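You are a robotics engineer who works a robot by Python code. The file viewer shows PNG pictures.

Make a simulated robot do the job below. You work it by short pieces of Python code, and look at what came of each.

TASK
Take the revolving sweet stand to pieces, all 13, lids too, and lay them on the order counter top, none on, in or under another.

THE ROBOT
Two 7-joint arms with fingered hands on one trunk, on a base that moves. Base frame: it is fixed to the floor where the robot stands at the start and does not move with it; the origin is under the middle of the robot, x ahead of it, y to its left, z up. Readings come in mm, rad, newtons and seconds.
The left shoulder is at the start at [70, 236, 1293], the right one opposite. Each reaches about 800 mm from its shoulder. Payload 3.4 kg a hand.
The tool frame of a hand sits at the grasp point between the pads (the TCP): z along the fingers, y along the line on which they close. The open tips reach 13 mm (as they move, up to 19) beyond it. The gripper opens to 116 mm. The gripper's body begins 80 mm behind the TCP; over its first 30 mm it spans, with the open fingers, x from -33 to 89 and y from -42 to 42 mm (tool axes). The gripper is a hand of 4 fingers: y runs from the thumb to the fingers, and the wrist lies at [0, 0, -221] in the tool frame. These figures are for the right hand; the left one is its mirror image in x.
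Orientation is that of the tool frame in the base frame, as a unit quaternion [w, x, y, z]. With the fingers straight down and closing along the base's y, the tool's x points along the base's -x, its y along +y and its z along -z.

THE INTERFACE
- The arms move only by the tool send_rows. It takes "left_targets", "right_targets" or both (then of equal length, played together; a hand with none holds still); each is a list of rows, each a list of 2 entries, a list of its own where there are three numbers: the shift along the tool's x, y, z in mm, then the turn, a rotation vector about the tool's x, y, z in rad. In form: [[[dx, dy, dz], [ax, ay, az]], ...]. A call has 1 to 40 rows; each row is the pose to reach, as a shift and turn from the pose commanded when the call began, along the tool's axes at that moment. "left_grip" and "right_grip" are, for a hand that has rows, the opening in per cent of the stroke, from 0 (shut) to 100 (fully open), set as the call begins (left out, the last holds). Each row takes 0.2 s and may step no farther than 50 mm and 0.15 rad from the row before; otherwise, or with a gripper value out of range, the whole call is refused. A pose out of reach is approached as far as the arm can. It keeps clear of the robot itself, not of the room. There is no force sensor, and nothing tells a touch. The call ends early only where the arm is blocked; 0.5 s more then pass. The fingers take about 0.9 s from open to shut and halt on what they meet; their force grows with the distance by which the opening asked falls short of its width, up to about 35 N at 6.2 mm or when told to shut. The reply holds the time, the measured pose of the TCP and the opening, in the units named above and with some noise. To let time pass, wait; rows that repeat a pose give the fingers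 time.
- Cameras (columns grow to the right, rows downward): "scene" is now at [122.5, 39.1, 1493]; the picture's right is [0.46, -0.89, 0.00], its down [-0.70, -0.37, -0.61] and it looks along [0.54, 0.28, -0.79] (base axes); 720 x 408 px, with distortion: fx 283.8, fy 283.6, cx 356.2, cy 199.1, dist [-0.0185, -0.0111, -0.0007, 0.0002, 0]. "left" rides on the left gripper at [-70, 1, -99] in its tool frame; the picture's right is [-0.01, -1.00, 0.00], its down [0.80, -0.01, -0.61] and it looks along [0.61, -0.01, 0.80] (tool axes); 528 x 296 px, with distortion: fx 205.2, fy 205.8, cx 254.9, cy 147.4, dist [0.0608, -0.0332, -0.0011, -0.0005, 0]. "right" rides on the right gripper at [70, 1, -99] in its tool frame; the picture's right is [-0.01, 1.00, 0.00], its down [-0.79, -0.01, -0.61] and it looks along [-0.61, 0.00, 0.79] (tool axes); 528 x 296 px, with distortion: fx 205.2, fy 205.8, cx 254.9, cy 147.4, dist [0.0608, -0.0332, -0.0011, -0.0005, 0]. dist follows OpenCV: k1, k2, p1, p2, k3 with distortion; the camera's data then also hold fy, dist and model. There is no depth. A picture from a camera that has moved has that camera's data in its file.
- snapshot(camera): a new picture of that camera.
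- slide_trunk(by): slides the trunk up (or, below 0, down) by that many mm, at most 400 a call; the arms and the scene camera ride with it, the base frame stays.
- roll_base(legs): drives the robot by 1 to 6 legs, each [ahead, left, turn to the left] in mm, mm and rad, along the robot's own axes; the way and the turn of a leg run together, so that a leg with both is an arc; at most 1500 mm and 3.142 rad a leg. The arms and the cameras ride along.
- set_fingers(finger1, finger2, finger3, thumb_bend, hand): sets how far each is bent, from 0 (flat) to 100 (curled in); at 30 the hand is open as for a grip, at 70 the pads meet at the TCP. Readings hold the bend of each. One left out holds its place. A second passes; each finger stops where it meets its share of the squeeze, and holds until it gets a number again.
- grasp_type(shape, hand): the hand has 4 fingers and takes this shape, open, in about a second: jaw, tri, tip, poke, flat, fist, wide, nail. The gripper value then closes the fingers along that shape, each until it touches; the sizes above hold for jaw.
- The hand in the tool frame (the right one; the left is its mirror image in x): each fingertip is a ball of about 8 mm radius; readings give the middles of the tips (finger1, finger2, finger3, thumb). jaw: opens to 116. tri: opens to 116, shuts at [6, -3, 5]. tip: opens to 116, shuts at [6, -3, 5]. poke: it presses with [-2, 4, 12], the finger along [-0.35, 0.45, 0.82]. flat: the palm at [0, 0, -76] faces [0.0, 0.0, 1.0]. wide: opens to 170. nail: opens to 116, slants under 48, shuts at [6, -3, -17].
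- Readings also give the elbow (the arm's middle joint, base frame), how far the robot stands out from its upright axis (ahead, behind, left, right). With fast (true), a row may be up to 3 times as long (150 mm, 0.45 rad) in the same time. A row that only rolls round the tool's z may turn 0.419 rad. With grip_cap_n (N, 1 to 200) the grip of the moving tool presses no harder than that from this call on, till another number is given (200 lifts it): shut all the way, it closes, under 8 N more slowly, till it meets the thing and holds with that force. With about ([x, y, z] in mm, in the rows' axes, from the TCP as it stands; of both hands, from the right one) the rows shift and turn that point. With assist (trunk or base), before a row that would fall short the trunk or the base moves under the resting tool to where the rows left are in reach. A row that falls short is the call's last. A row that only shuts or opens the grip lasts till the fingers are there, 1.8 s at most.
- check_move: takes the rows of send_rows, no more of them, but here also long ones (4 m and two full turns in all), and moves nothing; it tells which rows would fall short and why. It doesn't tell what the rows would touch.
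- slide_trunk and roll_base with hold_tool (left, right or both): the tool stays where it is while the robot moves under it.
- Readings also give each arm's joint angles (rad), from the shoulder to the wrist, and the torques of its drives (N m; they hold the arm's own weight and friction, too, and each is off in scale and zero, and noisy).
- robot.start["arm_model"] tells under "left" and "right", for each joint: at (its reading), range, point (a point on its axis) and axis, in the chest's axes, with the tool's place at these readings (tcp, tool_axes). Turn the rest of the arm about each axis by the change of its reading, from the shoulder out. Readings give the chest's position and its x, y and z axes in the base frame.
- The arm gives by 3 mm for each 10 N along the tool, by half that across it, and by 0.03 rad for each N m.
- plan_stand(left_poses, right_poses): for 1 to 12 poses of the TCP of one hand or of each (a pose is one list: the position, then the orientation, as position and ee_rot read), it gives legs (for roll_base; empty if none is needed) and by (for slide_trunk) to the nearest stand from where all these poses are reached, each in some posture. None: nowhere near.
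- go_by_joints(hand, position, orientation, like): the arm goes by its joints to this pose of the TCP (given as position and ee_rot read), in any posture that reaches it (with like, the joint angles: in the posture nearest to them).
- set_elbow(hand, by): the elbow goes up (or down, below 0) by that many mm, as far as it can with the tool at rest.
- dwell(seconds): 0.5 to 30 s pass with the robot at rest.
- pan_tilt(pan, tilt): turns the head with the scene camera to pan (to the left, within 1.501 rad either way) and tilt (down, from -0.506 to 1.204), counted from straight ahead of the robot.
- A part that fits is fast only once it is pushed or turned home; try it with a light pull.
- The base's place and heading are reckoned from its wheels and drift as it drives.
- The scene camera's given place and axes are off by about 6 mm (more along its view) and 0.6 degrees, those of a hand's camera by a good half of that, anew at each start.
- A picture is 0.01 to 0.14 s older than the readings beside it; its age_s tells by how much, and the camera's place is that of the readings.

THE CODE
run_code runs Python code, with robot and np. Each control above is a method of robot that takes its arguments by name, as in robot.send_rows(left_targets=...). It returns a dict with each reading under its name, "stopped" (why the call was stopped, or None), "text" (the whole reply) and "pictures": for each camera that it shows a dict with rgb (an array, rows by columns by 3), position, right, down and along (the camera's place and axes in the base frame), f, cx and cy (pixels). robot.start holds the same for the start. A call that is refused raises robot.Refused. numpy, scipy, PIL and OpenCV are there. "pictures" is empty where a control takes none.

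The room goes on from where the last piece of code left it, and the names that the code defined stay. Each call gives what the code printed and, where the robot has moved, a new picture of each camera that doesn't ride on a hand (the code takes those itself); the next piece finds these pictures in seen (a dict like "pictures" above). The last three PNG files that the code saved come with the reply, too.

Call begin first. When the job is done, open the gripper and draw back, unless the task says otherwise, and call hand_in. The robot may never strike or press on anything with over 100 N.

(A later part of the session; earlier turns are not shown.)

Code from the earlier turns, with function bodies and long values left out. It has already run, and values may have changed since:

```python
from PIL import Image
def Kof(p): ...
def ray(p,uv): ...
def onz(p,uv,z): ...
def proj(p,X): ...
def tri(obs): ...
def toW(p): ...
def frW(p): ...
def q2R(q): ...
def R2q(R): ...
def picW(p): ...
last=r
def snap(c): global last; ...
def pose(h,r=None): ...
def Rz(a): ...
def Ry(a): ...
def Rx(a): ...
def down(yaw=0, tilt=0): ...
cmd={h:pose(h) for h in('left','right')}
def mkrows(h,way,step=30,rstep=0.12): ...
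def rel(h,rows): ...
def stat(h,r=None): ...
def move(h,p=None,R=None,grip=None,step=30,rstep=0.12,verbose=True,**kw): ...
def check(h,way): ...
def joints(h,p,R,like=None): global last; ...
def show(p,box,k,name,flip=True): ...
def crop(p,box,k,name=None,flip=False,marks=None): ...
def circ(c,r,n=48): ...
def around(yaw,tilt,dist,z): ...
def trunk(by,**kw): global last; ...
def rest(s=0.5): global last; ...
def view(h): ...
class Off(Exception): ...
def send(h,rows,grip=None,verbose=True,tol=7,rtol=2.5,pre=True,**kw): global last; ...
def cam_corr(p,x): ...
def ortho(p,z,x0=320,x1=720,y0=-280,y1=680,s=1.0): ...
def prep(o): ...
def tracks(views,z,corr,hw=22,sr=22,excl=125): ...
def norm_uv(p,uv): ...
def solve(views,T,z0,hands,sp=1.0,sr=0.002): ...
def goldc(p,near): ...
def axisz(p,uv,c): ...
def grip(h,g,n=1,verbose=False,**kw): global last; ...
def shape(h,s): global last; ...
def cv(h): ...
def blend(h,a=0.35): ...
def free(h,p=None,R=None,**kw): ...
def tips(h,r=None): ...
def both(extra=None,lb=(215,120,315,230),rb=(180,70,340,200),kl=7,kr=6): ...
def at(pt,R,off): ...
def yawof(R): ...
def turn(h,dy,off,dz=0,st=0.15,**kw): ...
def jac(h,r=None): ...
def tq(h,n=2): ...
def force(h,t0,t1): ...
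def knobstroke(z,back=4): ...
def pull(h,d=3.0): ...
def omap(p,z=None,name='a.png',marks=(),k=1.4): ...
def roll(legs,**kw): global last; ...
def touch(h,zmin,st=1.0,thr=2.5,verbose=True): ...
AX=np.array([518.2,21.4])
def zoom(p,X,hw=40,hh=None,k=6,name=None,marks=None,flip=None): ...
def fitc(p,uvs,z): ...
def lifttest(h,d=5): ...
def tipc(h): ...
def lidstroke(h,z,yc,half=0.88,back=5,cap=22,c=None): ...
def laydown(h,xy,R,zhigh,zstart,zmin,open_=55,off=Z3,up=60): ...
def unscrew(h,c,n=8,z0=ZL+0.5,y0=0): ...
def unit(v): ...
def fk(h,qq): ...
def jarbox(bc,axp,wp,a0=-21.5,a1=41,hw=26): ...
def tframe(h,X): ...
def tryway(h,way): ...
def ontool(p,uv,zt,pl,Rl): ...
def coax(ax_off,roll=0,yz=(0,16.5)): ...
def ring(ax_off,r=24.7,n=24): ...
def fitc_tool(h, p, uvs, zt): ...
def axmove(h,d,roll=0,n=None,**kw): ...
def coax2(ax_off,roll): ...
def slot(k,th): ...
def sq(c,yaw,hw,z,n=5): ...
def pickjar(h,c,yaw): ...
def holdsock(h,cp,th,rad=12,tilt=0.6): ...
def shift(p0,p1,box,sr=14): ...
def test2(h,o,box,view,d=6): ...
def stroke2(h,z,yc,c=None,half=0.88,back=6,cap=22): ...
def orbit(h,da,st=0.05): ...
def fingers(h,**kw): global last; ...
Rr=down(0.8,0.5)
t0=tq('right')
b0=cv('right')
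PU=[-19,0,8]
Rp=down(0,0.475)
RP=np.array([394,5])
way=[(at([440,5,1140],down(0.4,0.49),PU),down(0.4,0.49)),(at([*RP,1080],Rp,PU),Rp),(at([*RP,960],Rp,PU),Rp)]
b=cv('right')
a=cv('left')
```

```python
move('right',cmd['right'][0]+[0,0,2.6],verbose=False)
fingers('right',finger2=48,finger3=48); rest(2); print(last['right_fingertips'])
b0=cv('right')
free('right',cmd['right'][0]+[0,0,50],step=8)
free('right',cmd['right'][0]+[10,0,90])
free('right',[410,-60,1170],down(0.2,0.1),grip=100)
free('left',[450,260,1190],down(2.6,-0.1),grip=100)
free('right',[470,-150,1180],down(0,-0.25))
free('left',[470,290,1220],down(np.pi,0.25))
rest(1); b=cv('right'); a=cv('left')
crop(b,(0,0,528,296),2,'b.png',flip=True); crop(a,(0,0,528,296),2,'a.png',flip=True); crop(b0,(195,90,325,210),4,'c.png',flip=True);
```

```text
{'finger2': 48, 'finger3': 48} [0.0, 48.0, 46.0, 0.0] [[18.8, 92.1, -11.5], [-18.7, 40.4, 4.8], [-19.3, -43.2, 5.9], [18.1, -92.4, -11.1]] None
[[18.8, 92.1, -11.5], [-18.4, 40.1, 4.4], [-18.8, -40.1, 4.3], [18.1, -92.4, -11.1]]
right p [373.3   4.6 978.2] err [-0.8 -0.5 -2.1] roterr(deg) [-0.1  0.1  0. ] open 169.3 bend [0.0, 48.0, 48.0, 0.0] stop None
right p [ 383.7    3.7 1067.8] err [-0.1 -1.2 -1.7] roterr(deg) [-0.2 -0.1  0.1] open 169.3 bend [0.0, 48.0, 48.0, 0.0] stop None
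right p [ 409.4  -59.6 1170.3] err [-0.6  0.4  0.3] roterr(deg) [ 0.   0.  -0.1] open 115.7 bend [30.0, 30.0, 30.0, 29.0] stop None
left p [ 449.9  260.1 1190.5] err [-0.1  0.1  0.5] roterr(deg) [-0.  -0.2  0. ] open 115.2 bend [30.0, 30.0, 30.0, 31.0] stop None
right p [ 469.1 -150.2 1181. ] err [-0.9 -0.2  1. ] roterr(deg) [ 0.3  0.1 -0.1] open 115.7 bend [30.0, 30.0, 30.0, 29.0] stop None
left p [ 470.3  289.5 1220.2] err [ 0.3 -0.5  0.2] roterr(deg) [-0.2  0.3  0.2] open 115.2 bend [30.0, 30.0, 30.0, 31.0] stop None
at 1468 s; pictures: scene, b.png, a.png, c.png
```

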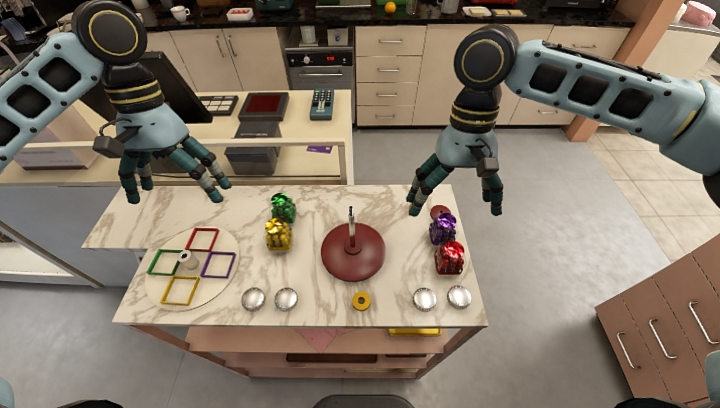

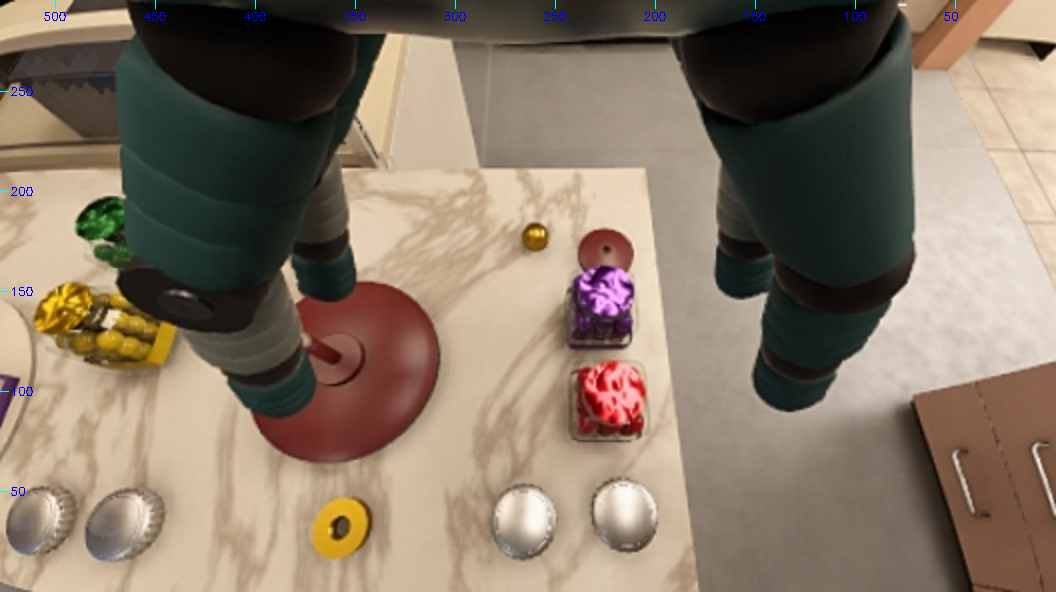

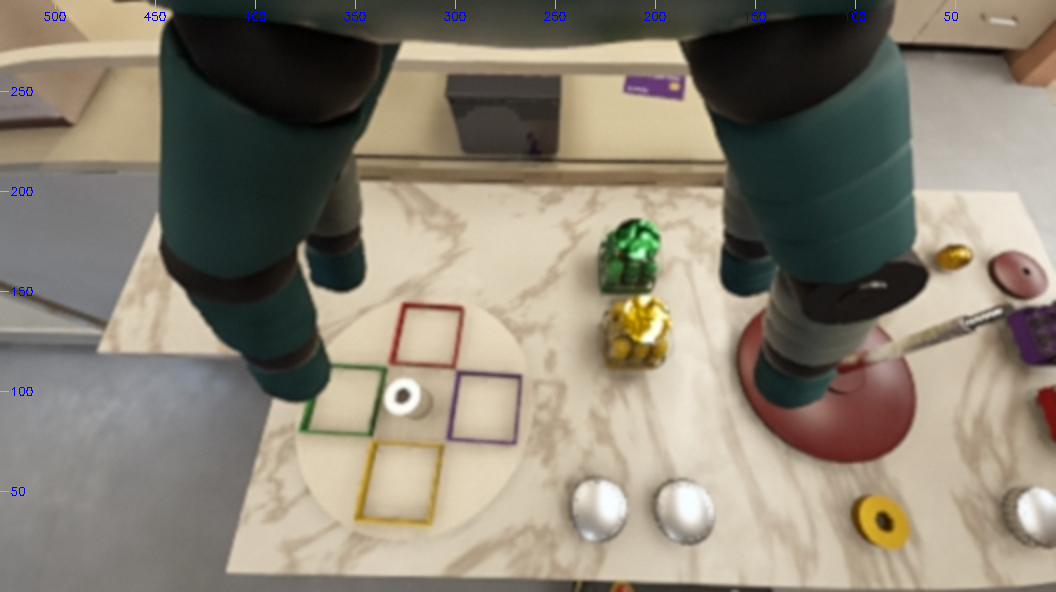

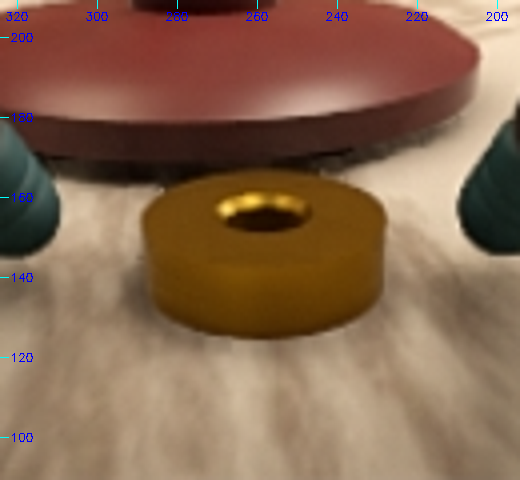

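```python
free('right',[590,-130,1170],down(-1.3,-0.1))
rest(); b=cv('right'); zoom(b,[590,-200,940],90,60,5,'a.png')
free('right',[440,-70,1170],down(0.8,0.1))
rest(); b=cv('right'); zoom(b,[*AX,1000],70,70,6,'b.png')
free('right',[420,-300,1260],down(0.3,0))
free('left',[420,400,1260],down(2.9,0))
rest(3); s=cv('scene'); crop(s,(70,170,500,340),3,'c.png'); print(last['left_opening'],last['right_opening'])
```

```text
right p [ 589.9 -131.9 1169.7] err [-0.1 -1.9 -0.3] roterr(deg) [ 0.1  0.  -0.2] open 115.7 bend [30.0, 30.0, 30.0, 29.0] stop None
right p [ 439.1  -69.5 1170.3] err [-0.9  0.5  0.3] roterr(deg) [ 0.  -0.1  0.1] open 115.7 bend [30.0, 30.0, 30.0, 29.0] stop None
right p [ 417.9 -300.9 1257.9] err [-2.1 -0.9 -2.1] roterr(deg) [-0.2 -0.1 -0.2] open 115.7 bend [30.0, 30.0, 30.0, 29.0] stop None
left p [ 420.8  397.3 1259.3] err [ 0.8 -2.7 -0.7] roterr(deg) [ 0.1 -0.  -0.3] open 115.2 bend [30.0, 30.0, 30.0, 31.0] stop None
115.2 115.7
at 1484 s; pictures: scene, a.png, b.png, c.png
```

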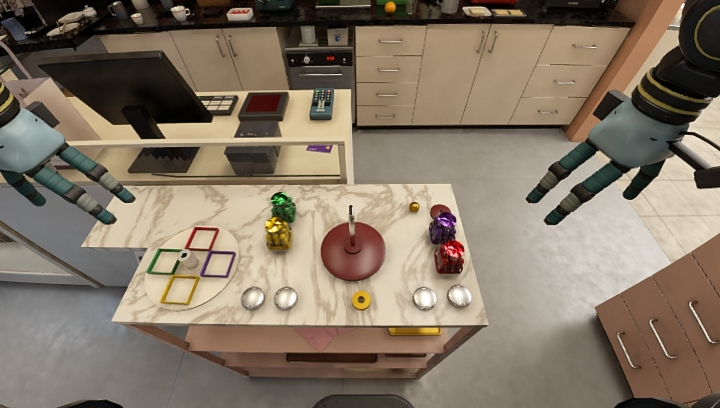

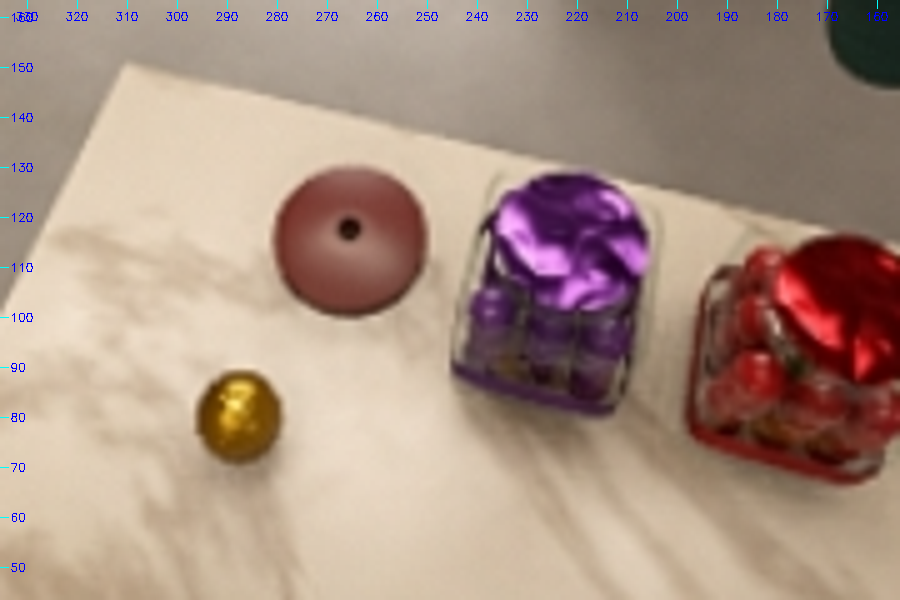

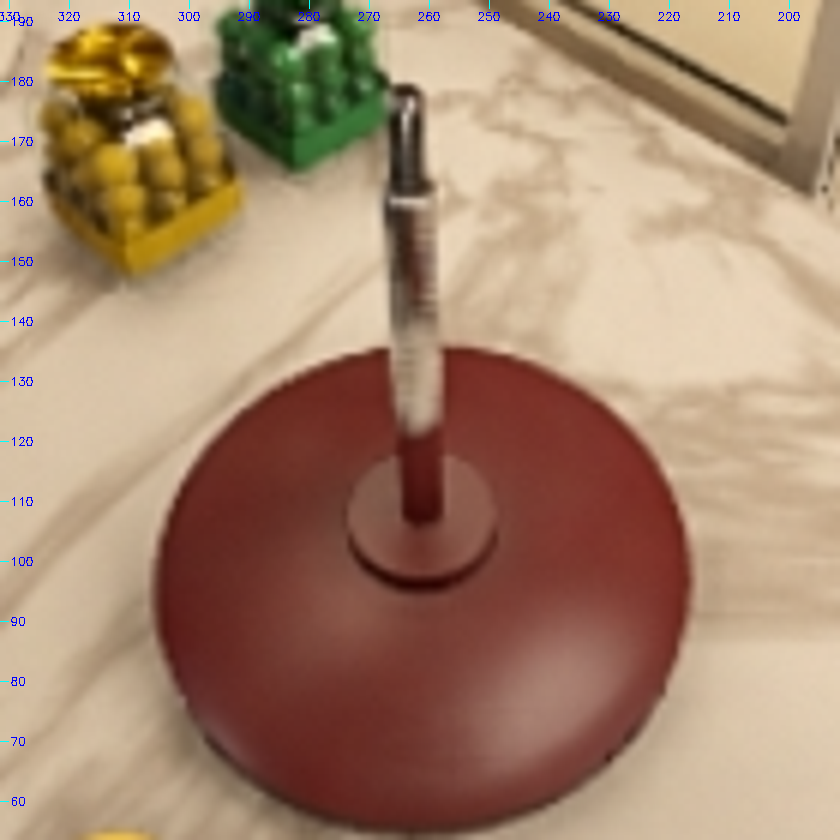

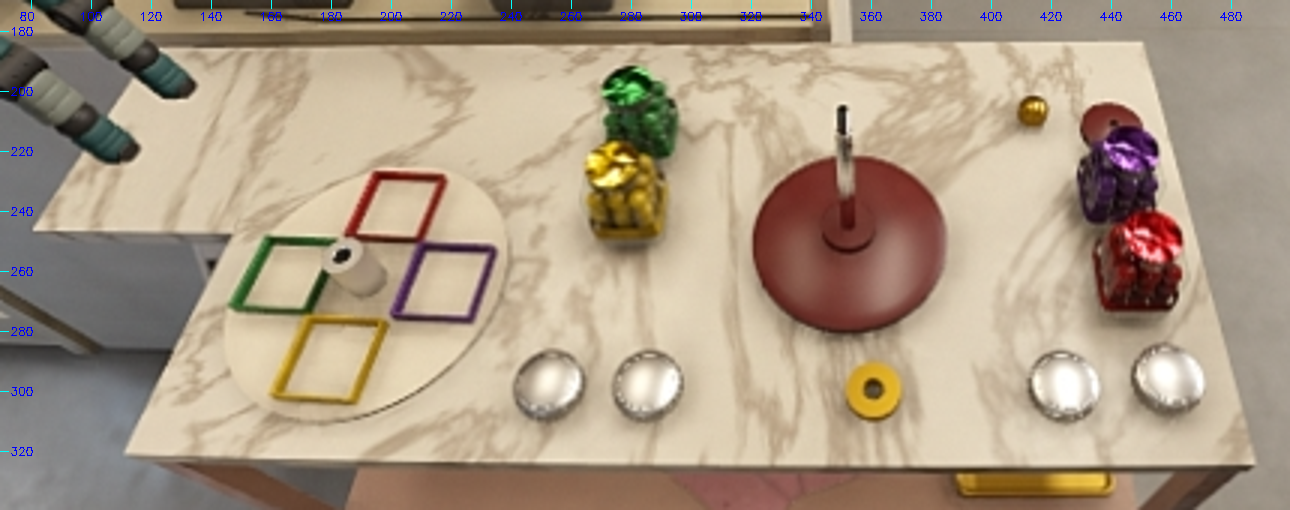

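Request:
hand_in()

```text
Handed in.
```

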